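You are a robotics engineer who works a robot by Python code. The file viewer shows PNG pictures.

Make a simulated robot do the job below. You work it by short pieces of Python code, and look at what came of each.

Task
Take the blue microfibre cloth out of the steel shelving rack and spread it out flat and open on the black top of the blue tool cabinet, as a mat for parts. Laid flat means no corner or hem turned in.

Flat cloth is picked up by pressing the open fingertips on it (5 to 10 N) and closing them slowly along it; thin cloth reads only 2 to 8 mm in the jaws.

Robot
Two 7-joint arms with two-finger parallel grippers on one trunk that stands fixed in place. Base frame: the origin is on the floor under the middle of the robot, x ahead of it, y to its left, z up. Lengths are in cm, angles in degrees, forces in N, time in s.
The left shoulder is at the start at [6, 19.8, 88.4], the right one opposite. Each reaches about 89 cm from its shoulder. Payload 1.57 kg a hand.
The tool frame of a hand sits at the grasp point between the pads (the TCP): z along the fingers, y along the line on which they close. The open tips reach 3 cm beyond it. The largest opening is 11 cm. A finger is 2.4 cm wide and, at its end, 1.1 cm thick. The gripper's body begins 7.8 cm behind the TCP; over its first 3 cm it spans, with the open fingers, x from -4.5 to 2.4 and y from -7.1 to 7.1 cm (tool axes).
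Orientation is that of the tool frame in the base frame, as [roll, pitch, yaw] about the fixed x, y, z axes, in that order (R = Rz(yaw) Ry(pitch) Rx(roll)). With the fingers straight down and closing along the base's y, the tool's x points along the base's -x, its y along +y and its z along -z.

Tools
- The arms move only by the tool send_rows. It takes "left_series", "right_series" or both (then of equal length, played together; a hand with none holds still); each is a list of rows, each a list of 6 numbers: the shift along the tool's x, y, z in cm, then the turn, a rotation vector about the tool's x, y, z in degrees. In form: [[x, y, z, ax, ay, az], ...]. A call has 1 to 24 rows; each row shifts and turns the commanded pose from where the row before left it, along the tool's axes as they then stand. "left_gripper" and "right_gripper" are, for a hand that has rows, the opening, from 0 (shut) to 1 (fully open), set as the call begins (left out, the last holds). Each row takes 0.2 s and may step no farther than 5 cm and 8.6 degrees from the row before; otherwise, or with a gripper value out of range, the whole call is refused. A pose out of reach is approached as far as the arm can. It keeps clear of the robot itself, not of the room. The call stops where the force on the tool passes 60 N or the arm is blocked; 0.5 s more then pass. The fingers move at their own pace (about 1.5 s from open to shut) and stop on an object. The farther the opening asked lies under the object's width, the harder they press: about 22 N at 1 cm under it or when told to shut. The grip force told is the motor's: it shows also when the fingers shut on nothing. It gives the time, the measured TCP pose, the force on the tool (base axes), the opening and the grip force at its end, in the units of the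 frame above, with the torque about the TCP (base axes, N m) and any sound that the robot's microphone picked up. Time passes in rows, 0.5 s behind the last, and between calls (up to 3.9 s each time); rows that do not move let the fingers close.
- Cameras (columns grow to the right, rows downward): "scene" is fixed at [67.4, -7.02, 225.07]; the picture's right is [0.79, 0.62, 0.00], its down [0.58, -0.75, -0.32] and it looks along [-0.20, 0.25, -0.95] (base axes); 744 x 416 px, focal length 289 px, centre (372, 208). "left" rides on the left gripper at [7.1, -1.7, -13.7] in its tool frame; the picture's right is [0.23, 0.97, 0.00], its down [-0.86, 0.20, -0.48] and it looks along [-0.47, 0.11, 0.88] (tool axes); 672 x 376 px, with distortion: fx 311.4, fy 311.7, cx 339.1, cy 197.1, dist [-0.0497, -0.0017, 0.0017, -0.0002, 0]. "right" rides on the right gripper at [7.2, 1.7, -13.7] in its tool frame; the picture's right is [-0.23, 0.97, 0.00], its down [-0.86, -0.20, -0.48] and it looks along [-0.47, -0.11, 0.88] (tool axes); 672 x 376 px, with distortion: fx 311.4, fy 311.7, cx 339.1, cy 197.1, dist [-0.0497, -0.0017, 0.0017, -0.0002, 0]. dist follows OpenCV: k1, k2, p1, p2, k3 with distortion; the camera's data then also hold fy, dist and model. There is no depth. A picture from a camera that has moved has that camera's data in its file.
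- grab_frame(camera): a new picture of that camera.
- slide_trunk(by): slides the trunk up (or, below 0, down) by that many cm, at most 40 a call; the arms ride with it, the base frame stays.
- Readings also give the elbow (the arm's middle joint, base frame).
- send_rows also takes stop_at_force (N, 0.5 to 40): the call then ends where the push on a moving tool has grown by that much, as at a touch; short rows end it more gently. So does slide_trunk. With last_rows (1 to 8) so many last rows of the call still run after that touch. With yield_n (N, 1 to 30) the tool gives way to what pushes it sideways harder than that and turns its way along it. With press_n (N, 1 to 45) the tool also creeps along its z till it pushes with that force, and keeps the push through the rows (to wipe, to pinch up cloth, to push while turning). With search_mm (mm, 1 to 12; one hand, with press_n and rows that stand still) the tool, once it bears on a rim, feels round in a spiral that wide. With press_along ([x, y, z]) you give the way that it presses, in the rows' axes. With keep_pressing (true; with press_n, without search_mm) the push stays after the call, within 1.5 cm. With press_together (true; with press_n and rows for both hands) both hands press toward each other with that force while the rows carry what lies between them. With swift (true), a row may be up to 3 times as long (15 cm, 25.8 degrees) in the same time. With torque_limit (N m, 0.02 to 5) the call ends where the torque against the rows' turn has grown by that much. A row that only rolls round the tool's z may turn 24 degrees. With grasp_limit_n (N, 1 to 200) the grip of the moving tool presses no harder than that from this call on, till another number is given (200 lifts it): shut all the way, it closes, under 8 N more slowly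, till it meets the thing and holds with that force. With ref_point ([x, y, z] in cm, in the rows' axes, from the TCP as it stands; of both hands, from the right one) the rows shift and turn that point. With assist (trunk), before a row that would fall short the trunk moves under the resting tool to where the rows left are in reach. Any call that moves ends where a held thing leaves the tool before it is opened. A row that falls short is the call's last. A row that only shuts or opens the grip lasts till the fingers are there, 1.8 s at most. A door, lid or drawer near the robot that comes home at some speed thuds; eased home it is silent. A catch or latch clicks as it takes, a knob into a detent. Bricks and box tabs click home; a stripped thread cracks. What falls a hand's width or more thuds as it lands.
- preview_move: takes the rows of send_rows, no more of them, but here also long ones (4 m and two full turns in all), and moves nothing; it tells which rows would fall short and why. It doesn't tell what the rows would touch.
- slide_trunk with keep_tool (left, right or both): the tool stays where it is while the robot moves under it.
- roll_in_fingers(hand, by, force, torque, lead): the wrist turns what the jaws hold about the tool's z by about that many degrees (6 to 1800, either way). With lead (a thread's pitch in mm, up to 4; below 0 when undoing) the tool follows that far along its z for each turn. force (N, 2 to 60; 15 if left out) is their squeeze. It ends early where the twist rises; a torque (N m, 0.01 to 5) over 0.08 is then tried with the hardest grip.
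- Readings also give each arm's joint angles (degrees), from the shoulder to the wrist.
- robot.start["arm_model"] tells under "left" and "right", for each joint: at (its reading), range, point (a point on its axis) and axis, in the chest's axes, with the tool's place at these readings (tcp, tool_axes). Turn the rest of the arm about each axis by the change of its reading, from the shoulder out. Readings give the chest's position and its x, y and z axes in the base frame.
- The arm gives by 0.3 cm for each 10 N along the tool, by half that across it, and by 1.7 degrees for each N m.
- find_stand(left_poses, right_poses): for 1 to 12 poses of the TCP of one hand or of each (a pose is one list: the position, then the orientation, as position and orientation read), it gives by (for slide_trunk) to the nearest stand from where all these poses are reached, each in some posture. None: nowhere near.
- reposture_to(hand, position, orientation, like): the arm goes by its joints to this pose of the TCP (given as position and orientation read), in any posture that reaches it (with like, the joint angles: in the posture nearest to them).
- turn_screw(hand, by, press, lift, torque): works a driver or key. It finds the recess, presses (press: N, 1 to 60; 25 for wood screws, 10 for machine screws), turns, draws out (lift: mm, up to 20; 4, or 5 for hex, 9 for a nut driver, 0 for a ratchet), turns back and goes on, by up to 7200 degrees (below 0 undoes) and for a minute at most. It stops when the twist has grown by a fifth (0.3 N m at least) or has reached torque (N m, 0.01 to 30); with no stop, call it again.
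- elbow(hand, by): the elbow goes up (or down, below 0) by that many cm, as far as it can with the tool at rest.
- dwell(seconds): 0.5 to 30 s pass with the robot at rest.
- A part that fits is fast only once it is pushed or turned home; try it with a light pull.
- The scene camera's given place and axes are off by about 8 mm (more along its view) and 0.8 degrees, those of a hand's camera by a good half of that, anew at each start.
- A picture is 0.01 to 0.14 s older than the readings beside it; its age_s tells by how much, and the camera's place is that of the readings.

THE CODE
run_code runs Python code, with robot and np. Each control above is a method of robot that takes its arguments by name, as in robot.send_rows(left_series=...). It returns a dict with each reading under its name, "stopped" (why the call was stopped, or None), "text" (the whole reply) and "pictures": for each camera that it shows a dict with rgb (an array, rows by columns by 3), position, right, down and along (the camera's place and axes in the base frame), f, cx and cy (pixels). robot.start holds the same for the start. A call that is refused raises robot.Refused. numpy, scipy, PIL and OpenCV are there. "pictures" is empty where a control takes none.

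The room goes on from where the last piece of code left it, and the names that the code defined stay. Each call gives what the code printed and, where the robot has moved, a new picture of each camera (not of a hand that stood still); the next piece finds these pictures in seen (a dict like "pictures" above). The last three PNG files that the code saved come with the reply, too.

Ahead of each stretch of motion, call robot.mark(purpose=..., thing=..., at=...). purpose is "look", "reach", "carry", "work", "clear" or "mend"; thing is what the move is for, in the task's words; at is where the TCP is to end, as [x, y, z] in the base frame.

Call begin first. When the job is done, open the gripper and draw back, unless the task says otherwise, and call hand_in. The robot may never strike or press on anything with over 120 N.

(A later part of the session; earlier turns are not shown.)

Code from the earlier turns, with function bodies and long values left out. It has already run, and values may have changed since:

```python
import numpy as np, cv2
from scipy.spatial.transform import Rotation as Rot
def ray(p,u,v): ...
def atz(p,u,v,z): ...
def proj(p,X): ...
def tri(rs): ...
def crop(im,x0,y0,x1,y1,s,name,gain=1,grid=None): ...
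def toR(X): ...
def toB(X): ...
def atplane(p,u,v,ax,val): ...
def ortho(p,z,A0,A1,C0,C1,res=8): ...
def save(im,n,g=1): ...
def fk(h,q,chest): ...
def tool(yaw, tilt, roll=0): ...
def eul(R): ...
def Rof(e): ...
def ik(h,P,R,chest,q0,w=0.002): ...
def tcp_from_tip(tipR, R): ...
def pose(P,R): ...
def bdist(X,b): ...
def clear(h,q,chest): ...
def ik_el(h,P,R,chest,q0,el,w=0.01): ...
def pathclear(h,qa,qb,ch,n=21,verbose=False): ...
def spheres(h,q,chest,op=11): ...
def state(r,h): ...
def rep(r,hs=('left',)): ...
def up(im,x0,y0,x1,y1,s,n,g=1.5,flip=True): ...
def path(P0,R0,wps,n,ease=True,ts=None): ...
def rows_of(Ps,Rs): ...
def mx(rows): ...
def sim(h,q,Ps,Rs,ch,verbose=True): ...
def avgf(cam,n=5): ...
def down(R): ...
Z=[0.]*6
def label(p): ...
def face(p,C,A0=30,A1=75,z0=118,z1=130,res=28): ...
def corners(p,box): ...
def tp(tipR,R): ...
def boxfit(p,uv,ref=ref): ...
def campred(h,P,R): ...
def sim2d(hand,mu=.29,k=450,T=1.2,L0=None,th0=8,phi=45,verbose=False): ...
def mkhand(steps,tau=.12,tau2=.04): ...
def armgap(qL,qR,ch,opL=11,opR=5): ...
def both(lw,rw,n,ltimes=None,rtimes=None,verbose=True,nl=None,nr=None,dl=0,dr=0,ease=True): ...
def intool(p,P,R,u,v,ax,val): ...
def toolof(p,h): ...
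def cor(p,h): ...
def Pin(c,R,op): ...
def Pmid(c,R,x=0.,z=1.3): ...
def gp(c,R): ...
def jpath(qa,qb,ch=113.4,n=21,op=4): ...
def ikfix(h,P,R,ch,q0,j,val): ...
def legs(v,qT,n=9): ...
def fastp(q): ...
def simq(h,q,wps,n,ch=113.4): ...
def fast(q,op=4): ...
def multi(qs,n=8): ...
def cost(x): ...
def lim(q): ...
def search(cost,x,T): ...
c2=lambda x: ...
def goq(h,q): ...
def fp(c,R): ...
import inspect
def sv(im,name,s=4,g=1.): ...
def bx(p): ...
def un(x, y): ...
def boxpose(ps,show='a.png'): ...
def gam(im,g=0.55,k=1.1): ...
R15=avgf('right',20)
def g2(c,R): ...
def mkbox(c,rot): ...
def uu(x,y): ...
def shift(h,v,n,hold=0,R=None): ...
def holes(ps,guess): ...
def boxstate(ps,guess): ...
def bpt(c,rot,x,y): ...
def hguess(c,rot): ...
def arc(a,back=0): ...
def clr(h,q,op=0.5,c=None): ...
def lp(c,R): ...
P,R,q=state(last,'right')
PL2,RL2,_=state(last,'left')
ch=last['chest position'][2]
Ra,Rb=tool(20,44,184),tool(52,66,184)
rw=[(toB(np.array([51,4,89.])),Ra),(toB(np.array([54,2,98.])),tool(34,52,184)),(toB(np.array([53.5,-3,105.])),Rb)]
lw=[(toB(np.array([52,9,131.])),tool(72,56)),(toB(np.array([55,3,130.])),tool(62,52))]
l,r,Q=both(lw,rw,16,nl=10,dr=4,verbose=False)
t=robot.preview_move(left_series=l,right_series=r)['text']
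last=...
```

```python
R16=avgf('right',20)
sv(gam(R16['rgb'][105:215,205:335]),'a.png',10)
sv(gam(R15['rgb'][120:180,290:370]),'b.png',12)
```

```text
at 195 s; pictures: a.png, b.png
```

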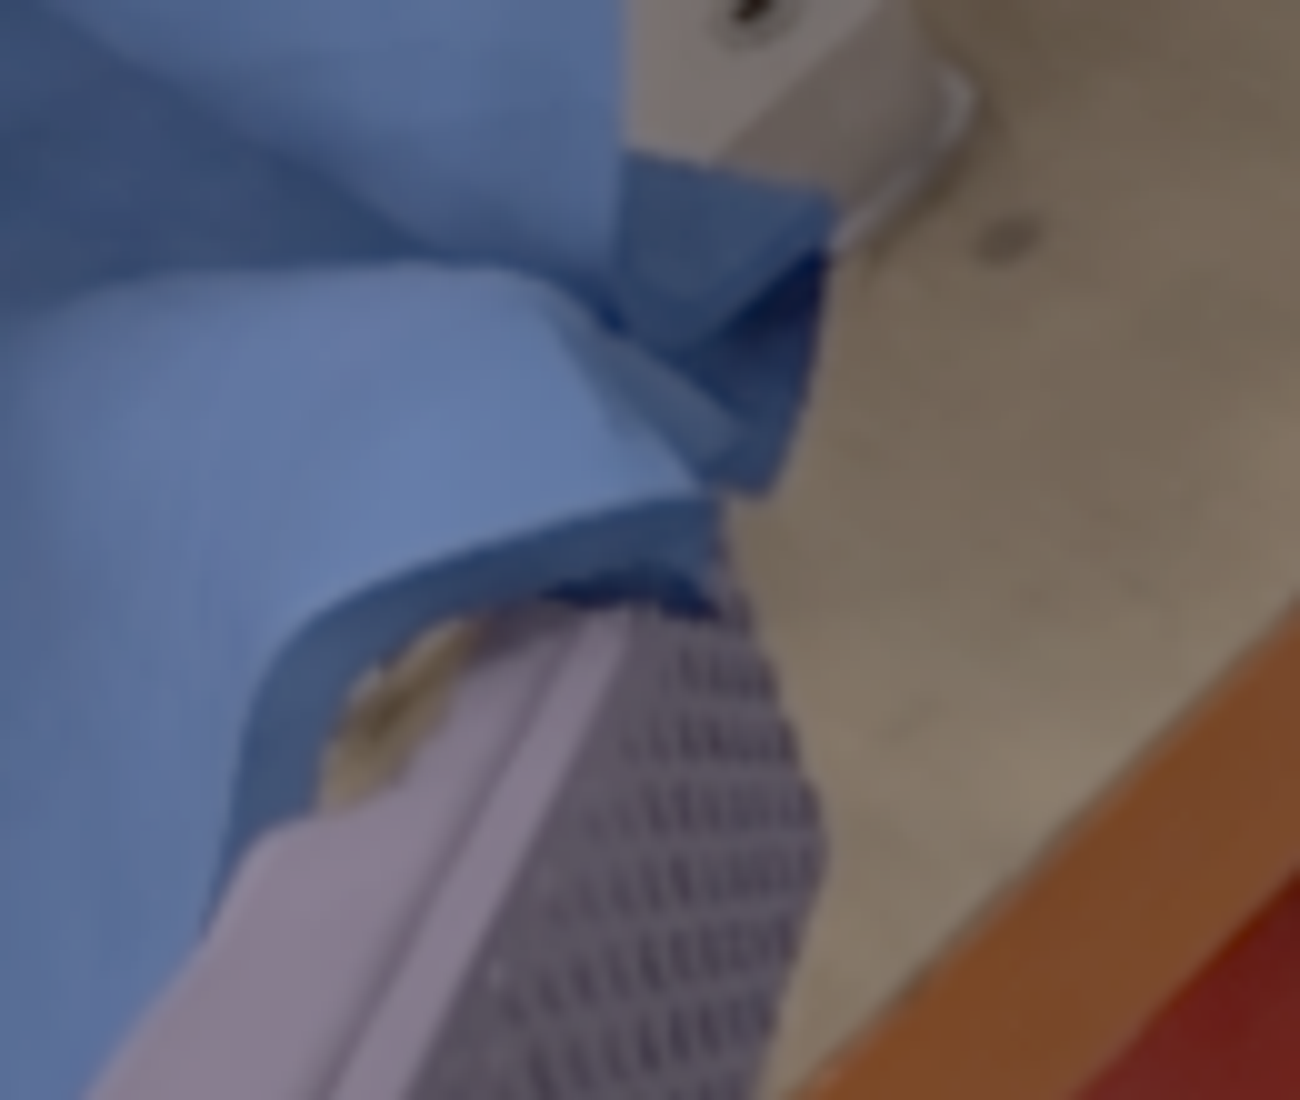

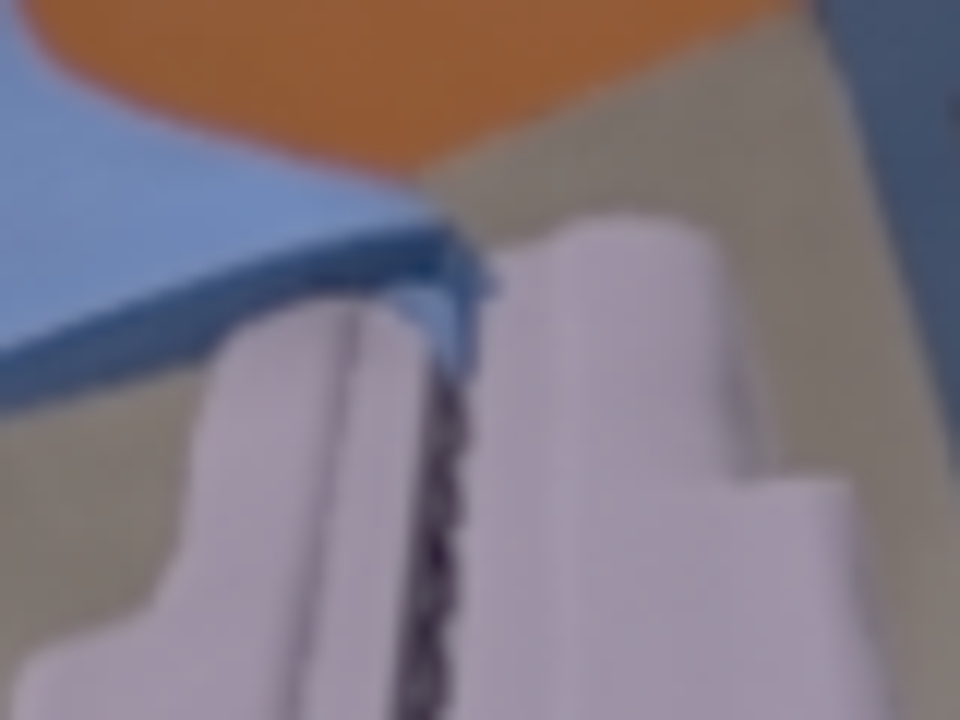

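```python
ch=last['chest position'][2]
FI=np.array([1.2,-3.0,3.0])
def fi(c,R): return toB(np.array(c,float))-R@FI
Ra,Rb=tool(54,68,150),tool(56,70,90)
rw=[(toB(np.array([53.5,-16,108.5])),Ra),(fi((53,-31.5,106),Rb),Rb)]
l,r,Q=both(None,rw,18,verbose=False);qL=state(last,'left')[2]
for (b,e,Pb) in Q['right'][1::2]: print(toR(Pb).round(1),b.round(0),round(e,1),clr('right',b,6),armgap(qL,b,ch,1,6))
print(mx(r),robot.preview_move(right_series=r)['text'],toR(Rb[:,1]))
```

```text
[ 53.6  -5.5 105.7] [ 10.  94.  80.  92. 106. -36. -26.] 0.0 [(6.8, 'cab', 'fing'), (11.4, 'hand', 'elbow')] (9.5, 'cam', 'cam')
[ 53.6  -9.6 107. ] [ 13.  95.  85.  90. 109. -43. -43.] 0.0 [(7.2, 'cab', 'fing'), (11.3, 'hand', 'elbow')] (9.3, 'cam', 'cam')
[ 53.5 -14.1 108.2] [ 16.  97.  90.  86. 112. -50. -62.] 0.0 [(6.8, 'cab', 'fing'), (11.3, 'hand', 'elbow')] (10.6, 'cam', 'cam')
[ 53.5 -18.2 108.8] [ 17.  99.  94.  82. 114. -56. -80.] 0.0 [(6.7, 'cab', 'fing'), (11.2, 'hand', 'elbow')] (13.2, 'cam', 'cam')
[ 53.4 -22.1 109.2] [ 18.  99.  98.  77. 116. -62. -97.] 0.0 [(6.6, 'cab', 'fing'), (11.2, 'hand', 'elbow')] (16.3, 'cam', 'cam')
[ 53.3 -25.8 109.5] [  18.  100.  101.   71.  117.  -67. -113.] 0.0 [(6.5, 'cab', 'fing'), (11.3, 'hand', 'elbow')] (19.5, 'elbow', 'upper')
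[ 53.2 -29.3 109.7] [  17.   99.  105.   64.  118.  -72. -130.] 0.0 [(6.5, 'cab', 'fing'), (11.4, 'hand', 'elbow')] (19.3, 'elbow', 'upper')
[ 53.1 -32.2 109.8] [  16.   99.  107.   57.  118.  -77. -145.] 0.0 [(6.5, 'cab', 'fing'), (11.6, 'hand', 'elbow')] (19.1, 'elbow', 'upper')
[ 53.  -33.7 109.8] [  15.   98.  108.   53.  119.  -79. -153.] 0.0 [(6.5, 'cab', 'fing'), (11.8, 'hand', 'elbow')] (18.9, 'elbow', 'upper')
(np.float64(2.4), np.float64(6.2)) every row is in reach [0.19 0.28 0.94]
at 195 s; pictures: scene
```

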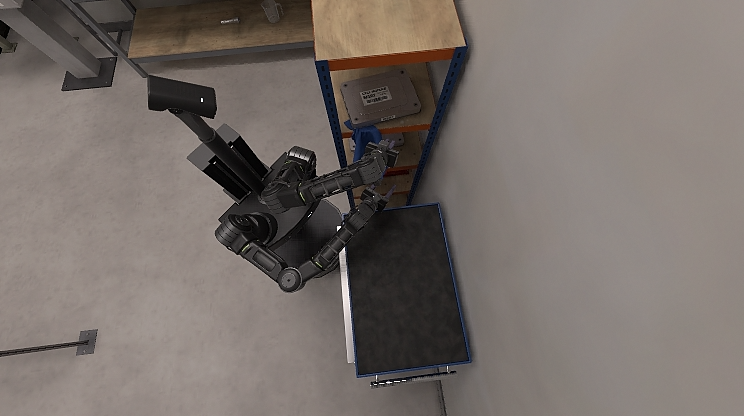

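```python
Ra,Rb=tool(50,68,150),tool(46,70,95)
rw=[(toB(np.array([53.5,-16,108.5])),Ra),(fi((53,-30.5,106),Rb),Rb)]
l,r,Q=both(None,rw,20,verbose=False);print(Q['right'][-1][0].round(0))
robot.mark(purpose='mend',thing='blue microfibre cloth',at=[float(x) for x in rw[-1][0]])
last=robot.send_rows(right_series=r);rep(last,('right',));print('FR',toR(np.array(last['right_ft_force'])),last['text'][-350:])
s27=avgf('scene',6);R17=avgf('right',6);L34=avgf('left',6)
sv(gam(R17['rgb']),'a.png',2);sv(gam(L34['rgb'][::-1,::-1]),'b.png',2);boxpose(s27,'c.png')
```

```text
[  24.   99.  104.   72.  113.  -65. -135.]
right TCP [ 52.96 -32.9  109.74] z [ 0.65  0.68 -0.34] y [0.3  0.18 0.94] elbow [  5.88 -44.46 106.18] [  23.8   98.7  103.4   72.1  114.   -65.1 -134.6] F [0.2, 0.0, -0.2] op 6.0 0.0 [(4.1, 'cab', 'fing'), (13.1, 'hand', 'elbow'), (19.6, 'wall', 'fing')]
stopped None chest 112.89 t 200.0
FR [ 0.14 -0.14 -0.2 ] ight_finger_force: 0.0
right_joint angles: [23.8, 98.7, 103.4, 72.1, 114.0, -65.1, -134.6]
right_elbow: [35.59, -27.28, 106.18]
right joints allow a turn about the tool's z of: [330.0, -40.0]
trunk travel left (down, up): [-58.0, 1.0]
chest position: [0.29, -0.06, 112.89]
chest axes: [[1.0, 0.0, -0.0021], [0.0, 1.0, 0.0001], [0.0021, -0.0001, 1.0]]
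at 203 s; pictures: scene, right, a.png, b.png, c.png
```

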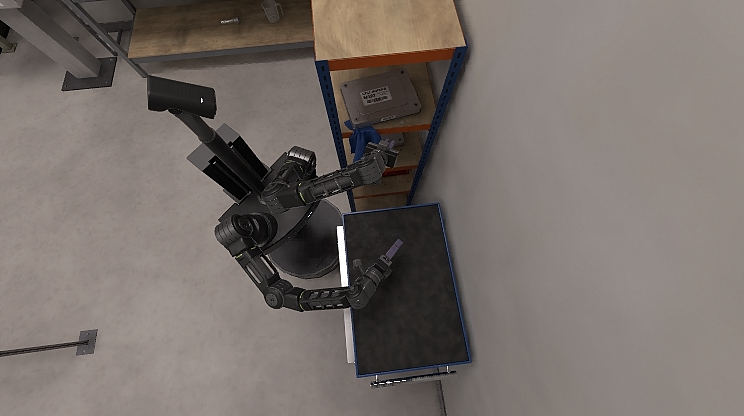

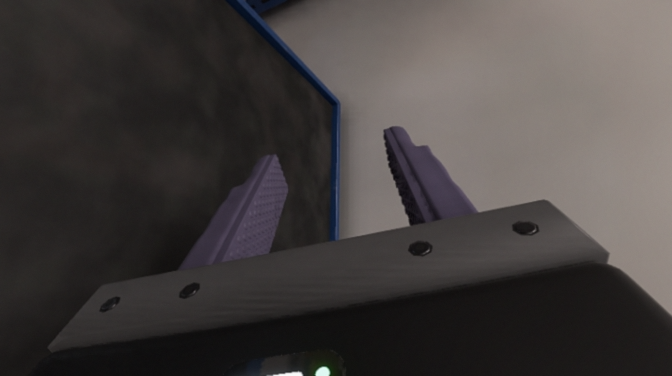

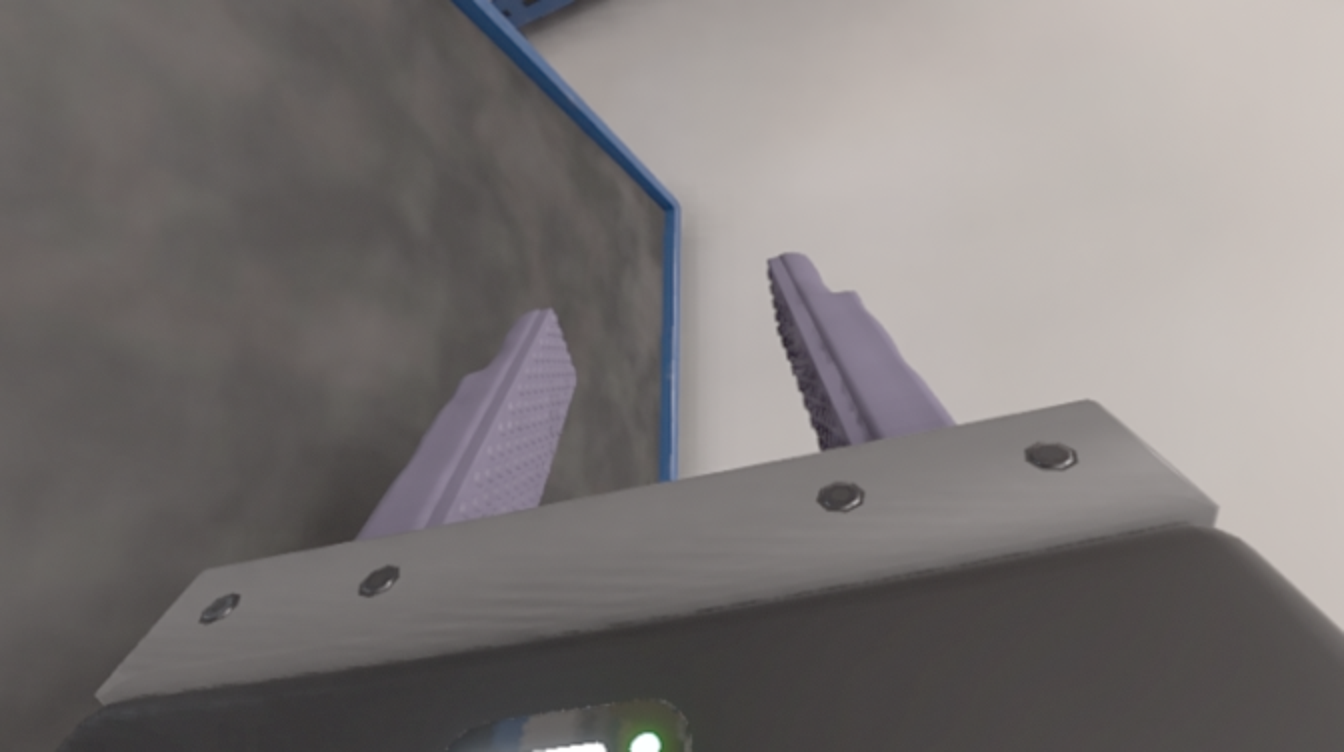

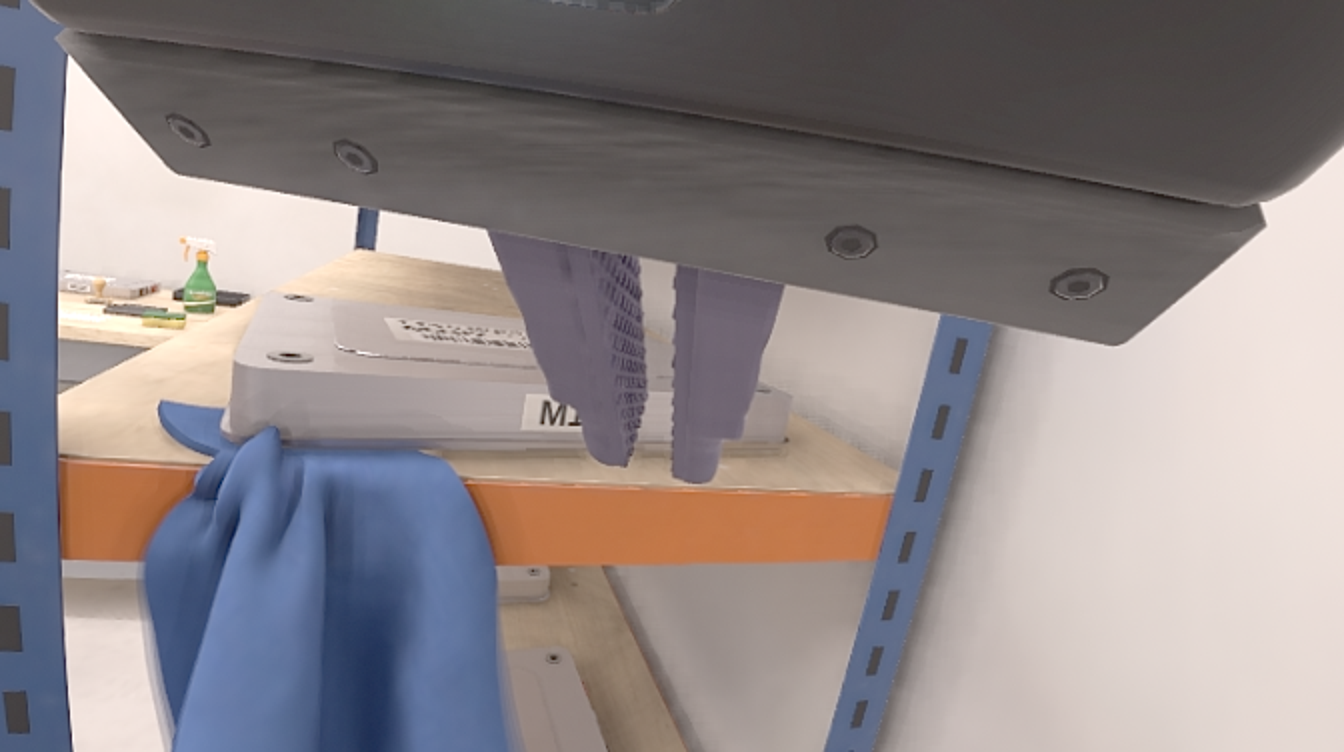

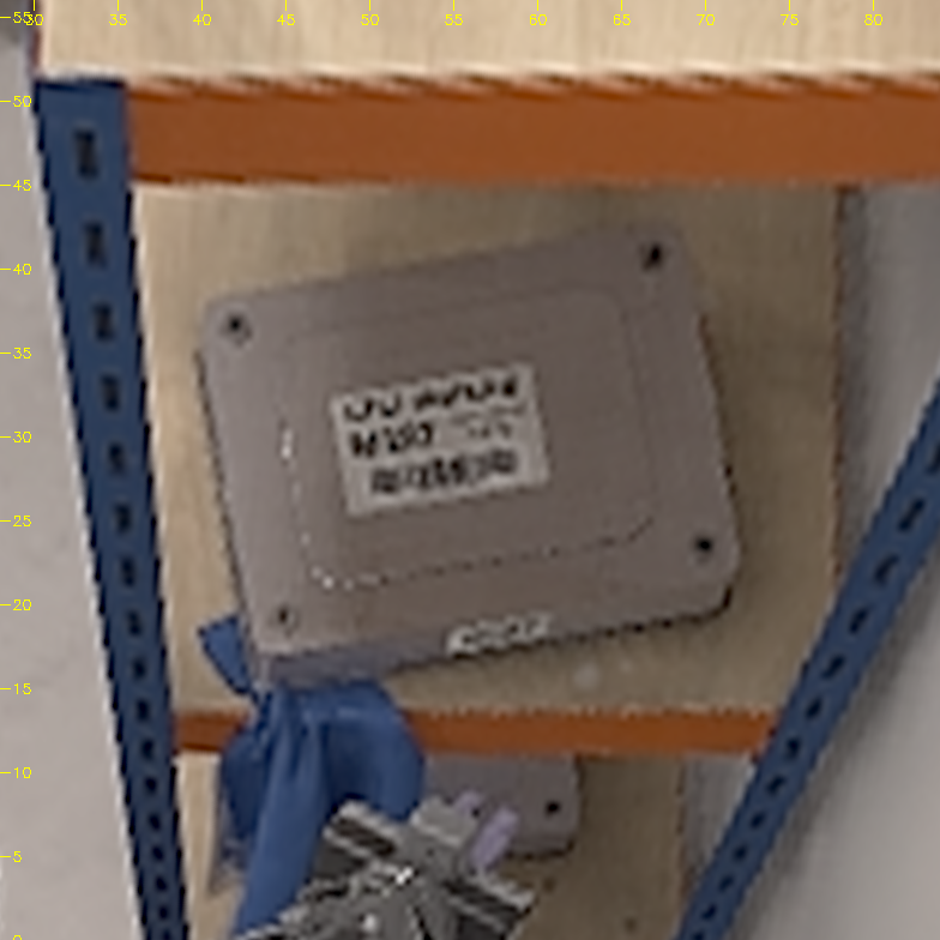

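```python
Ra,Rb=tool(54,68,150),tool(62,66,184)
rw=[(toB(np.array([53,-17,108.])),Ra),(toB(np.array([52.5,-4,104.])),Rb)]
l,r,Q=both(None,rw,14,verbose=False)
print([(clr('right',b,6)[0][0],armgap(qL,b,ch,1,6)[0]) for b,_,_ in Q['right'][1::2]],mx(r))
robot.mark(purpose='reach',thing='blue microfibre cloth',at=[float(x) for x in rw[-1][0]])
last=robot.send_rows(right_series=r);rep(last,('right',))
R18=avgf('right',6);L35=avgf('left',6);s28=avgf('scene',6)
sv(gam(R18['rgb']),'a.png',2);sv(gam(s28['rgb'][100:220,320:420]),'c.png',8)
```

```text
[(6.5, 19.8), (6.5, 19.8), (6.4, 16.7), (6.4, 13.4), (6.0, 10.9), (6.0, 10.3), (5.5, 11.1)] (np.float64(3.0), np.float64(7.0))
right TCP [ 52.61  -3.96 103.91] z [ 0.42  0.81 -0.41] y [ 0.87 -0.49 -0.06] elbow [ 12.78 -38.97 108.08] [  7.5  98.4  82.   85.6 116.1 -44.7 -37.2] F [0.3, 0.1, 0.7] op 6.0 0.1 [(5.3, 'cab', 'fing'), (9.1, 'hand', 'elbow'), (16.0, 'postF', 'fing')]
stopped None chest 113.04 t 206.9
at 207 s; pictures: scene, right, a.png, c.png
```

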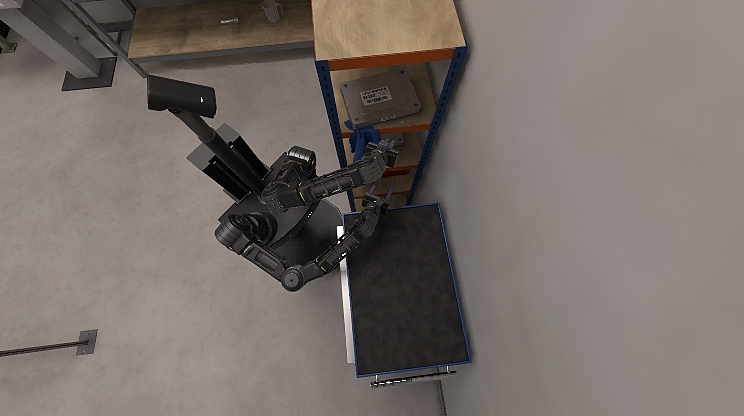

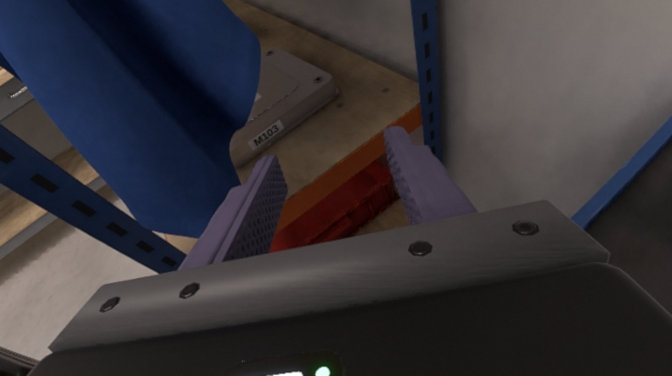

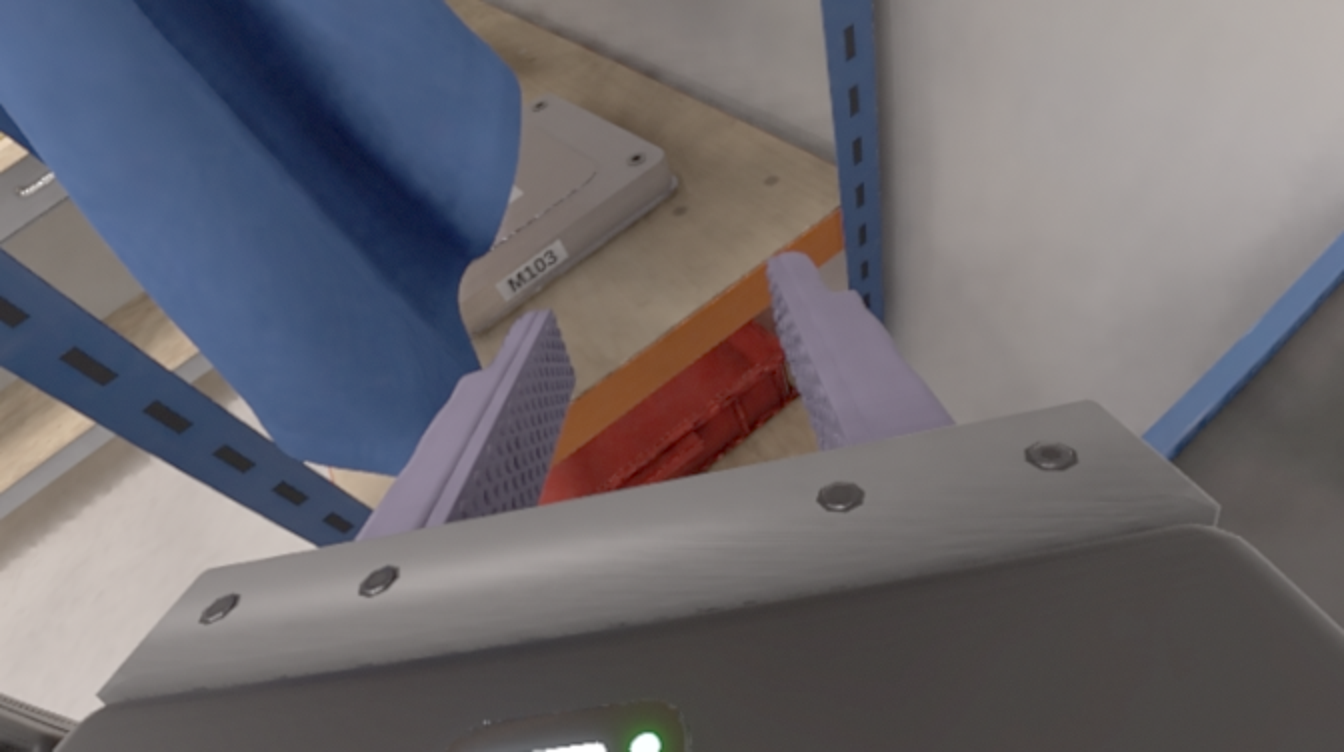

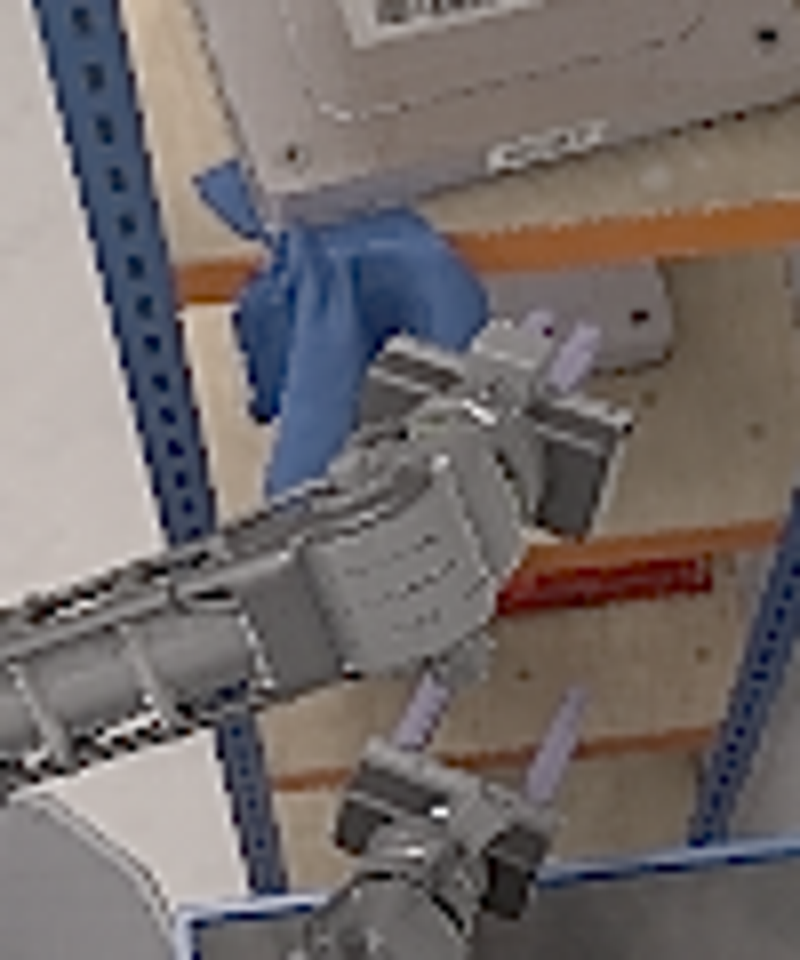

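```python
cR=cor(R18,'right');cL=cor(L35,'left')
for n,(u,v) in dict(top=(223,0),FB=(259,39),e1=(259,80),e2=(245,126),e3=(230,148),Lk=(140,226),Lt=(0,52)).items():
    print(n,[atplane(cR,u,v,1,C).round(1) for C in (6,10,14,18)])
sv(gam(L35['rgb'][::-1,::-1]),'b.png',2)
m=(L35['rgb'][...,2].astype(float)-L35['rgb'][...,0]>25)
for v in (2,30,60,90):
    xs=np.where(m[v,380:640])[0]+380;print(v,xs.min(),xs.max(),[atplane(cL,xs.min(),v,1,C).round(1) for C in (10,14,18)])
```

```text
top [array([ 54.2,   6. , 110.4]), array([ 55. ,  10. , 109.4]), array([ 55.9,  14. , 108.4]), array([ 56.7,  18. , 107.4])]
FB [array([ 55.1,   6. , 107.6]), array([ 56.1,  10. , 106.1]), array([ 57.1,  14. , 104.5]), array([ 58.1,  18. , 103. ])]
e1 [array([ 53.9,   6. , 105.4]), array([ 54.6,  10. , 103.4]), array([ 55.4,  14. , 101.4]), array([56.1, 18. , 99.4])]
e2 [array([ 51.4,   6. , 103.2]), array([ 51.7,  10. , 100.7]), array([51.9, 14. , 98.2]), array([52.2, 18. , 95.8])]
e3 [array([ 49.7,   6. , 102.4]), array([49.6, 10. , 99.8]), array([49.5, 14. , 97.1]), array([49.4, 18. , 94.5])]
Lk [array([ 41.4,   6. , 101.3]), array([39.7, 10. , 98.5]), array([37.9, 14. , 95.7]), array([36.1, 18. , 92.8])]
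Lt [array([ 44.2,   6. , 113.3]), array([ 43. ,  10. , 112.9]), array([ 41.7,  14. , 112.5]), array([ 40.5,  18. , 112.1])]
2 414 639 [array([ 54.7,  10. , 112.6]), array([ 55.7,  14. , 108.7]), array([ 56.6,  18. , 104.8])]
30 420 592 [array([ 53.9,  10. , 115.4]), array([ 54.7,  14. , 112. ]), array([ 55.5,  18. , 108.6])]
60 424 597 [array([ 53.3,  10. , 118.1]), array([ 54. ,  14. , 115.2]), array([ 54.7,  18. , 112.3])]
90 425 601 [array([ 52.9,  10. , 120.6]), array([ 53.5,  14. , 118.2]), array([ 54.1,  18. , 115.8])]
at 207 s; pictures: b.png
```

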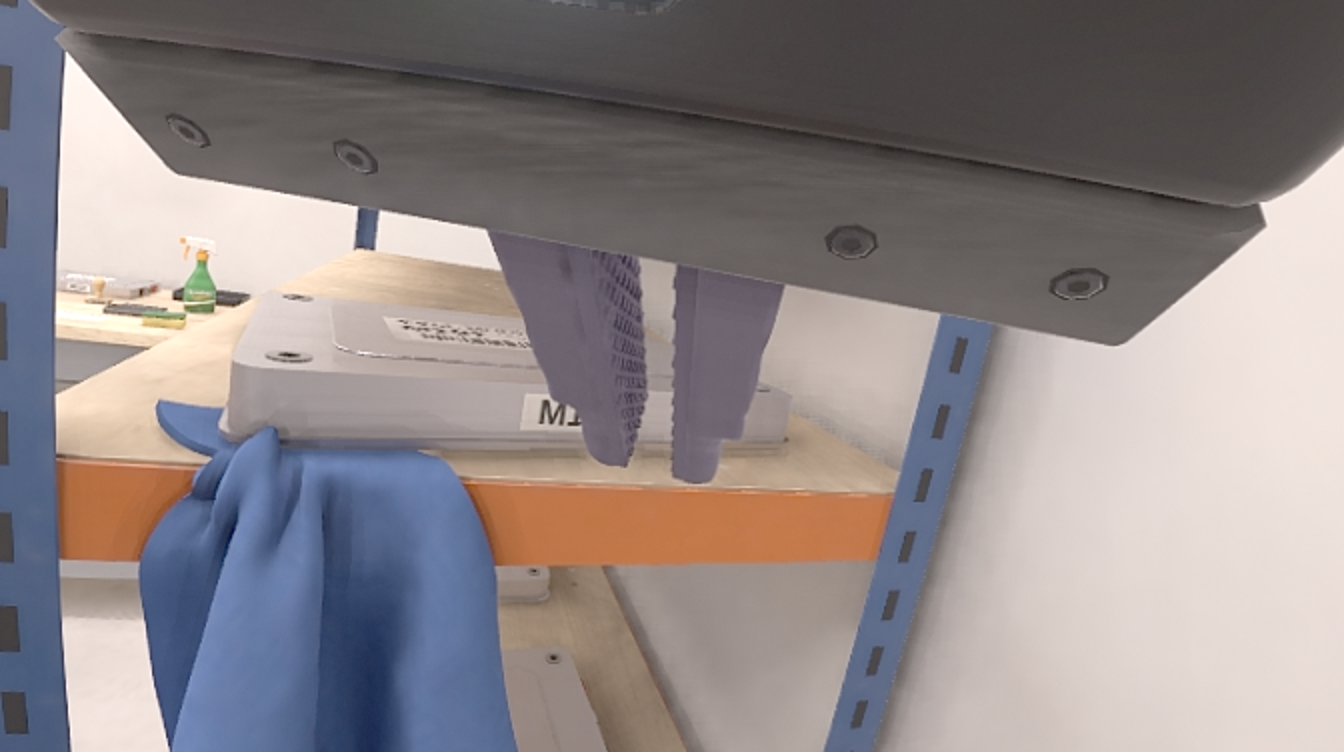

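```python
Rb=tool(62,62,184)
l,r,Q=both(None,[(toB(np.array([58.5,5,102.5])),Rb)],7,verbose=False)
print([(round(e,1),clr('right',b,6)[0][0],armgap(qL,b,ch,1,6)[0]) for b,e,_ in Q['right'][1::2]],mx(r),Q['right'][-1][0].round(0))
robot.mark(purpose='reach',thing='blue microfibre cloth',at=[float(x) for x in toB(np.array([56,14,104]))])
last=robot.send_rows(right_series=r);rep(last,('right',))
R19=avgf('right',10);sv(gam(R19['rgb']),'a.png',2)
```

```text
[(np.float64(0.0), 5.1, 11.5), (np.float64(0.0), 4.9, 12.4), (np.float64(0.0), 5.5, 11.6)] (np.float64(1.8), np.float64(0.6)) [-13. 101.  81.  64. 115. -44. -37.]
right TCP [ 58.44   4.91 102.47] z [ 0.42  0.78 -0.47] y [ 0.86 -0.5  -0.06] elbow [ 18.72 -30.27 110.39] [-12.6 101.   80.8  66.1 114.8 -42.9 -35.8] F [-1.0, -0.3, -0.6] op 6.0 0.0 [(5.8, 'cab', 'body'), (9.1, 'hand', 'elbow'), (11.0, 'postB', 'fing')]
stopped None chest 113.04 t 209.3
at 209 s; pictures: scene, right, a.png
```

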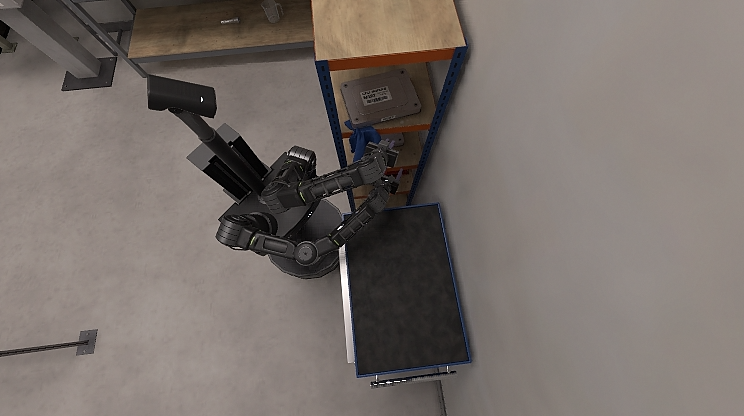

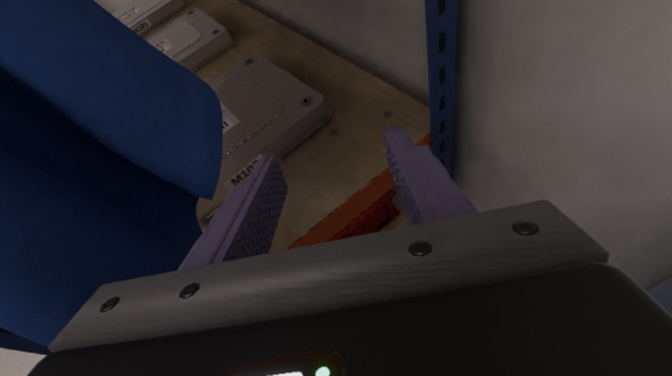

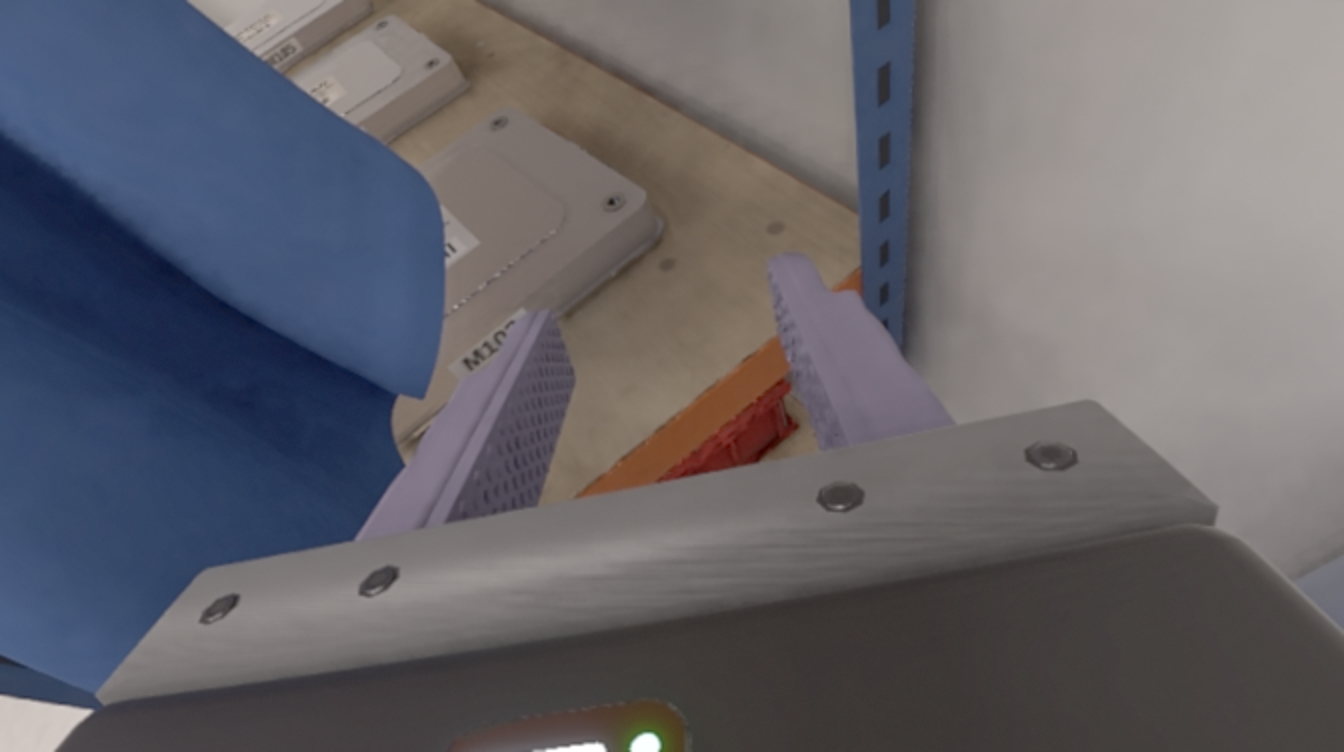

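```python
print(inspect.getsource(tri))
cR2=cor(R19,'right')
def tr2(p1,uv1,p2,uv2):
    a,b=ray(p1,*uv1),ray(p2,*uv2);A,B=np.array(p1['position']),np.array(p2['position'])
    t=np.linalg.lstsq(np.c_[a,-b],B-A,rcond=None)[0];X,Y=A+t[0]*a,B+t[1]*b
    return toR((X+Y)/2).round(1),round(float(np.linalg.norm(X-Y)),2)
print(tr2(cR,(259,41),cR2,(217,95)),tr2(cR,(245,127),cR2,(212,198)),tr2(cR,(229,150),cR2,(195,210)))
print(tr2(cR,(318,79),cR2,(306,101)))
```

```text
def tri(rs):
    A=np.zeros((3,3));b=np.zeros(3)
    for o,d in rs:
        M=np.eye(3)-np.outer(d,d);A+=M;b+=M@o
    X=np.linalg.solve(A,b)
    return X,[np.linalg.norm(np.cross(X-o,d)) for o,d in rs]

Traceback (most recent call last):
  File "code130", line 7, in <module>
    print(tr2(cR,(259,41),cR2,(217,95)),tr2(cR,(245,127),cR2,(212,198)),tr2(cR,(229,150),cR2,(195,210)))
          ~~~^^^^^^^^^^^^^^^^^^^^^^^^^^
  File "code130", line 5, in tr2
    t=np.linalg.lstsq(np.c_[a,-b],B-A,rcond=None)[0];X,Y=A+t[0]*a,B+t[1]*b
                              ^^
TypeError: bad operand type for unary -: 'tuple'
at 209 s; pictures: none, as the robot has not moved
```

```python
def tr2(p1,uv1,p2,uv2):
    X,e=tri([ray(p1,*uv1),ray(p2,*uv2)]);return toR(X).round(1),round(float(sum(e)),2)
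print(tr2(cR,(259,41),cR2,(217,95)),tr2(cR,(245,127),cR2,(212,198)),tr2(cR,(229,150),cR2,(195,210)))
print(tr2(cR,(318,79),cR2,(306,101)))
for uv in ((97,0),(160,50),(217,95),(222,140),(212,198),(160,170),(100,140),(50,100)): print(uv,[atplane(cR2,*uv,1,C).round(1) for C in (9,11,13,15)])
```

```text
(array([ 57. ,  14.2, 104.4]), 0.19) (array([52. , 14.9, 97.5]), 0.04) (array([49.1, 19.6, 93.4]), 0.16)
(array([66.5, 28.7, 89. ]), 0.08)
(97, 0) [array([ 55.4,   9. , 112.2]), array([ 55.3,  11. , 111.8]), array([ 55.2,  13. , 111.5]), array([ 55.1,  15. , 111.1])]
(160, 50) [array([ 56.,   9., 110.]), array([ 56. ,  11. , 109.3]), array([ 55.9,  13. , 108.6]), array([ 55.9,  15. , 107.9])]
(217, 95) [array([ 56.7,   9. , 107.3]), array([ 56.8,  11. , 106.2]), array([ 56.9,  13. , 105.1]), array([ 57.,  15., 104.])]
(222, 140) [array([ 55.6,   9. , 105.3]), array([ 55.6,  11. , 103.9]), array([ 55.5,  13. , 102.5]), array([ 55.4,  15. , 101.1])]
(212, 198) [array([ 53.3,   9. , 102.8]), array([ 52.8,  11. , 101. ]), array([52.4, 13. , 99.2]), array([52. , 15. , 97.5])]
(160, 170) [array([ 52.7,   9. , 106. ]), array([ 52.1,  11. , 104.7]), array([ 51.6,  13. , 103.4]), array([ 51.1,  15. , 102.1])]
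(100, 140) [array([ 52.1,   9. , 108.5]), array([ 51.4,  11. , 107.7]), array([ 50.8,  13. , 106.8]), array([ 50.2,  15. , 105.9])]
(50, 100) [array([ 52.1,   9. , 110.6]), array([ 51.4,  11. , 110. ]), array([ 50.8,  13. , 109.4]), array([ 50.2,  15. , 108.9])]
at 209 s; pictures: none, as the robot has not moved
```

```python
Rg=tool(72,66,182)
rw=[(toB(np.array([53.3,7.5,105.5])),tool(69,65,183)),(toB(np.array([54.2,13,106.3])),Rg)]
l,r,Q=both(None,rw,8,verbose=False)
print([(round(e,1),clr('right',b,7)[0],armgap(qL,b,ch,1,7)[0]) for b,e,_ in Q['right'][1::2]],mx(r),Q['right'][-1][0].round(0))
t=robot.preview_move(right_series=r)['text'];print(t)
if 'every row' in t:
    last=robot.send_rows(right_series=r,right_gripper=0.68);rep(last,('right',))
    R20=avgf('right',6);sv(gam(R20['rgb']),'a.png',2)
```

```text
[(np.float64(0.0), (7.2, 'cab', 'body'), 10.3), (np.float64(0.0), (8.3, 'cab', 'elbow'), 9.2), (np.float64(0.0), (8.3, 'cab', 'elbow'), 7.5), (np.float64(0.0), (8.2, 'cab', 'elbow'), 6.1)] (np.float64(2.0), np.float64(2.4)) [-19. 103.  86.  65. 119. -46. -43.]
every row is in reach
right TCP [ 54.16  13.06 106.36] z [ 0.28  0.87 -0.41] y [ 0.95 -0.32 -0.03] elbow [ 19.68 -26.79 110.85] [-19.  103.   85.8  65.8 118.7 -46.3 -42.6] F [-0.9, -0.1, 0.6] op 7.51 0.2 [(8.4, 'cab', 'elbow'), (8.7, 'postF', 'fing'), (8.9, 'shelf', 'fing')]
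stopped None chest 113.06 t 211.4
at 212 s; pictures: scene, right, a.png
```

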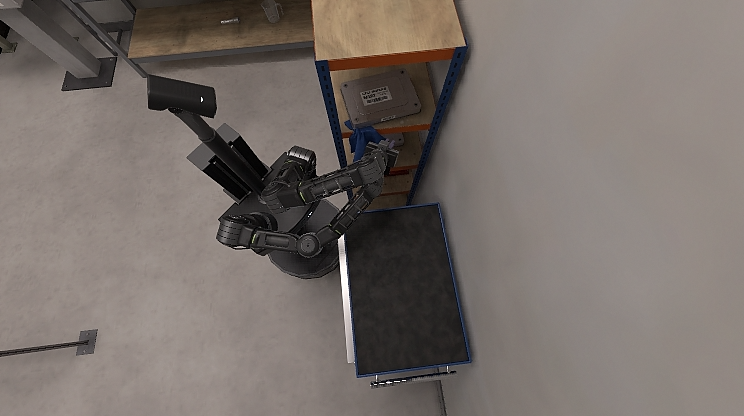

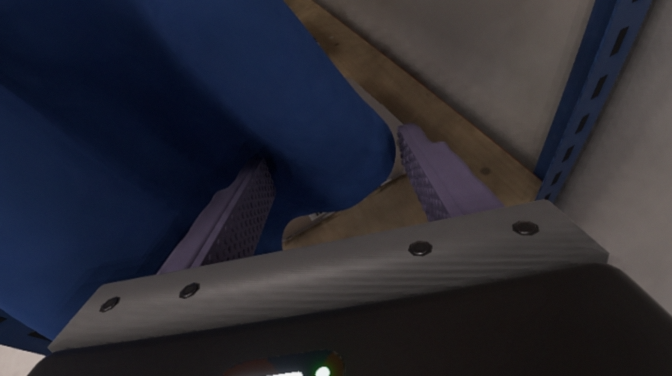

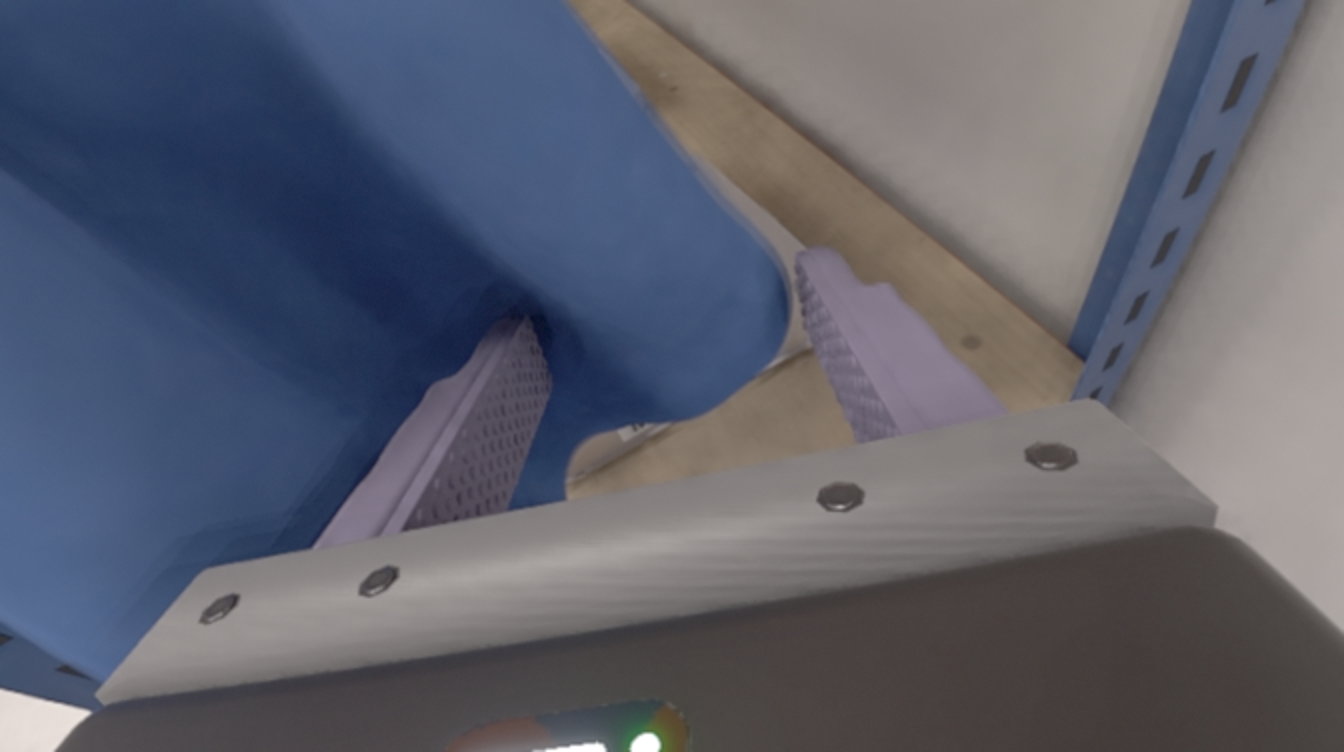

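```python
Rg=tool(78,66,182)
l,r,Q=both(None,[(toB(np.array([55.0,15.4,106.8])),Rg)],4,verbose=False)
print([(round(e,1),clr('right',b,7)[0],armgap(qL,b,ch,1,7)[0]) for b,e,_ in Q['right']])
last=robot.send_rows(right_series=r)
R21=avgf('right',3)
last=robot.send_rows(right_series=[Z]*7,right_gripper=0);rep(last,('right',))
R22=avgf('right',6);sv(np.vstack([gam(R21['rgb']),gam(R22['rgb'])]),'a.png',1.6)
L36=avgf('left',6);sv(gam(L36['rgb'][::-1,::-1]),'b.png',2)
```

```text
[(np.float64(0.0), (8.2, 'cab', 'elbow'), 5.8), (np.float64(0.0), (8.3, 'cab', 'elbow'), 5.5), (np.float64(0.0), (7.6, 'shelf', 'cam'), 5.3), (np.float64(0.0), (7.2, 'shelf', 'cam'), 5.2)]
right TCP [ 55.15  15.35 106.81] z [ 0.19  0.89 -0.41] y [ 0.97 -0.22 -0.04] elbow [ 20.94 -21.97 111.48] [-28.6 105.3  91.4  49.6 124.2 -55.5 -54. ] F [0.6, 1.3, -0.3] op 0.71 5.4 [(7.4, 'shelf', 'cam'), (8.6, 'cab', 'elbow'), (9.4, 'postF', 'fing')]
stopped None chest 113.06 t 221.0
at 221 s; pictures: scene, right, a.png, b.png
```

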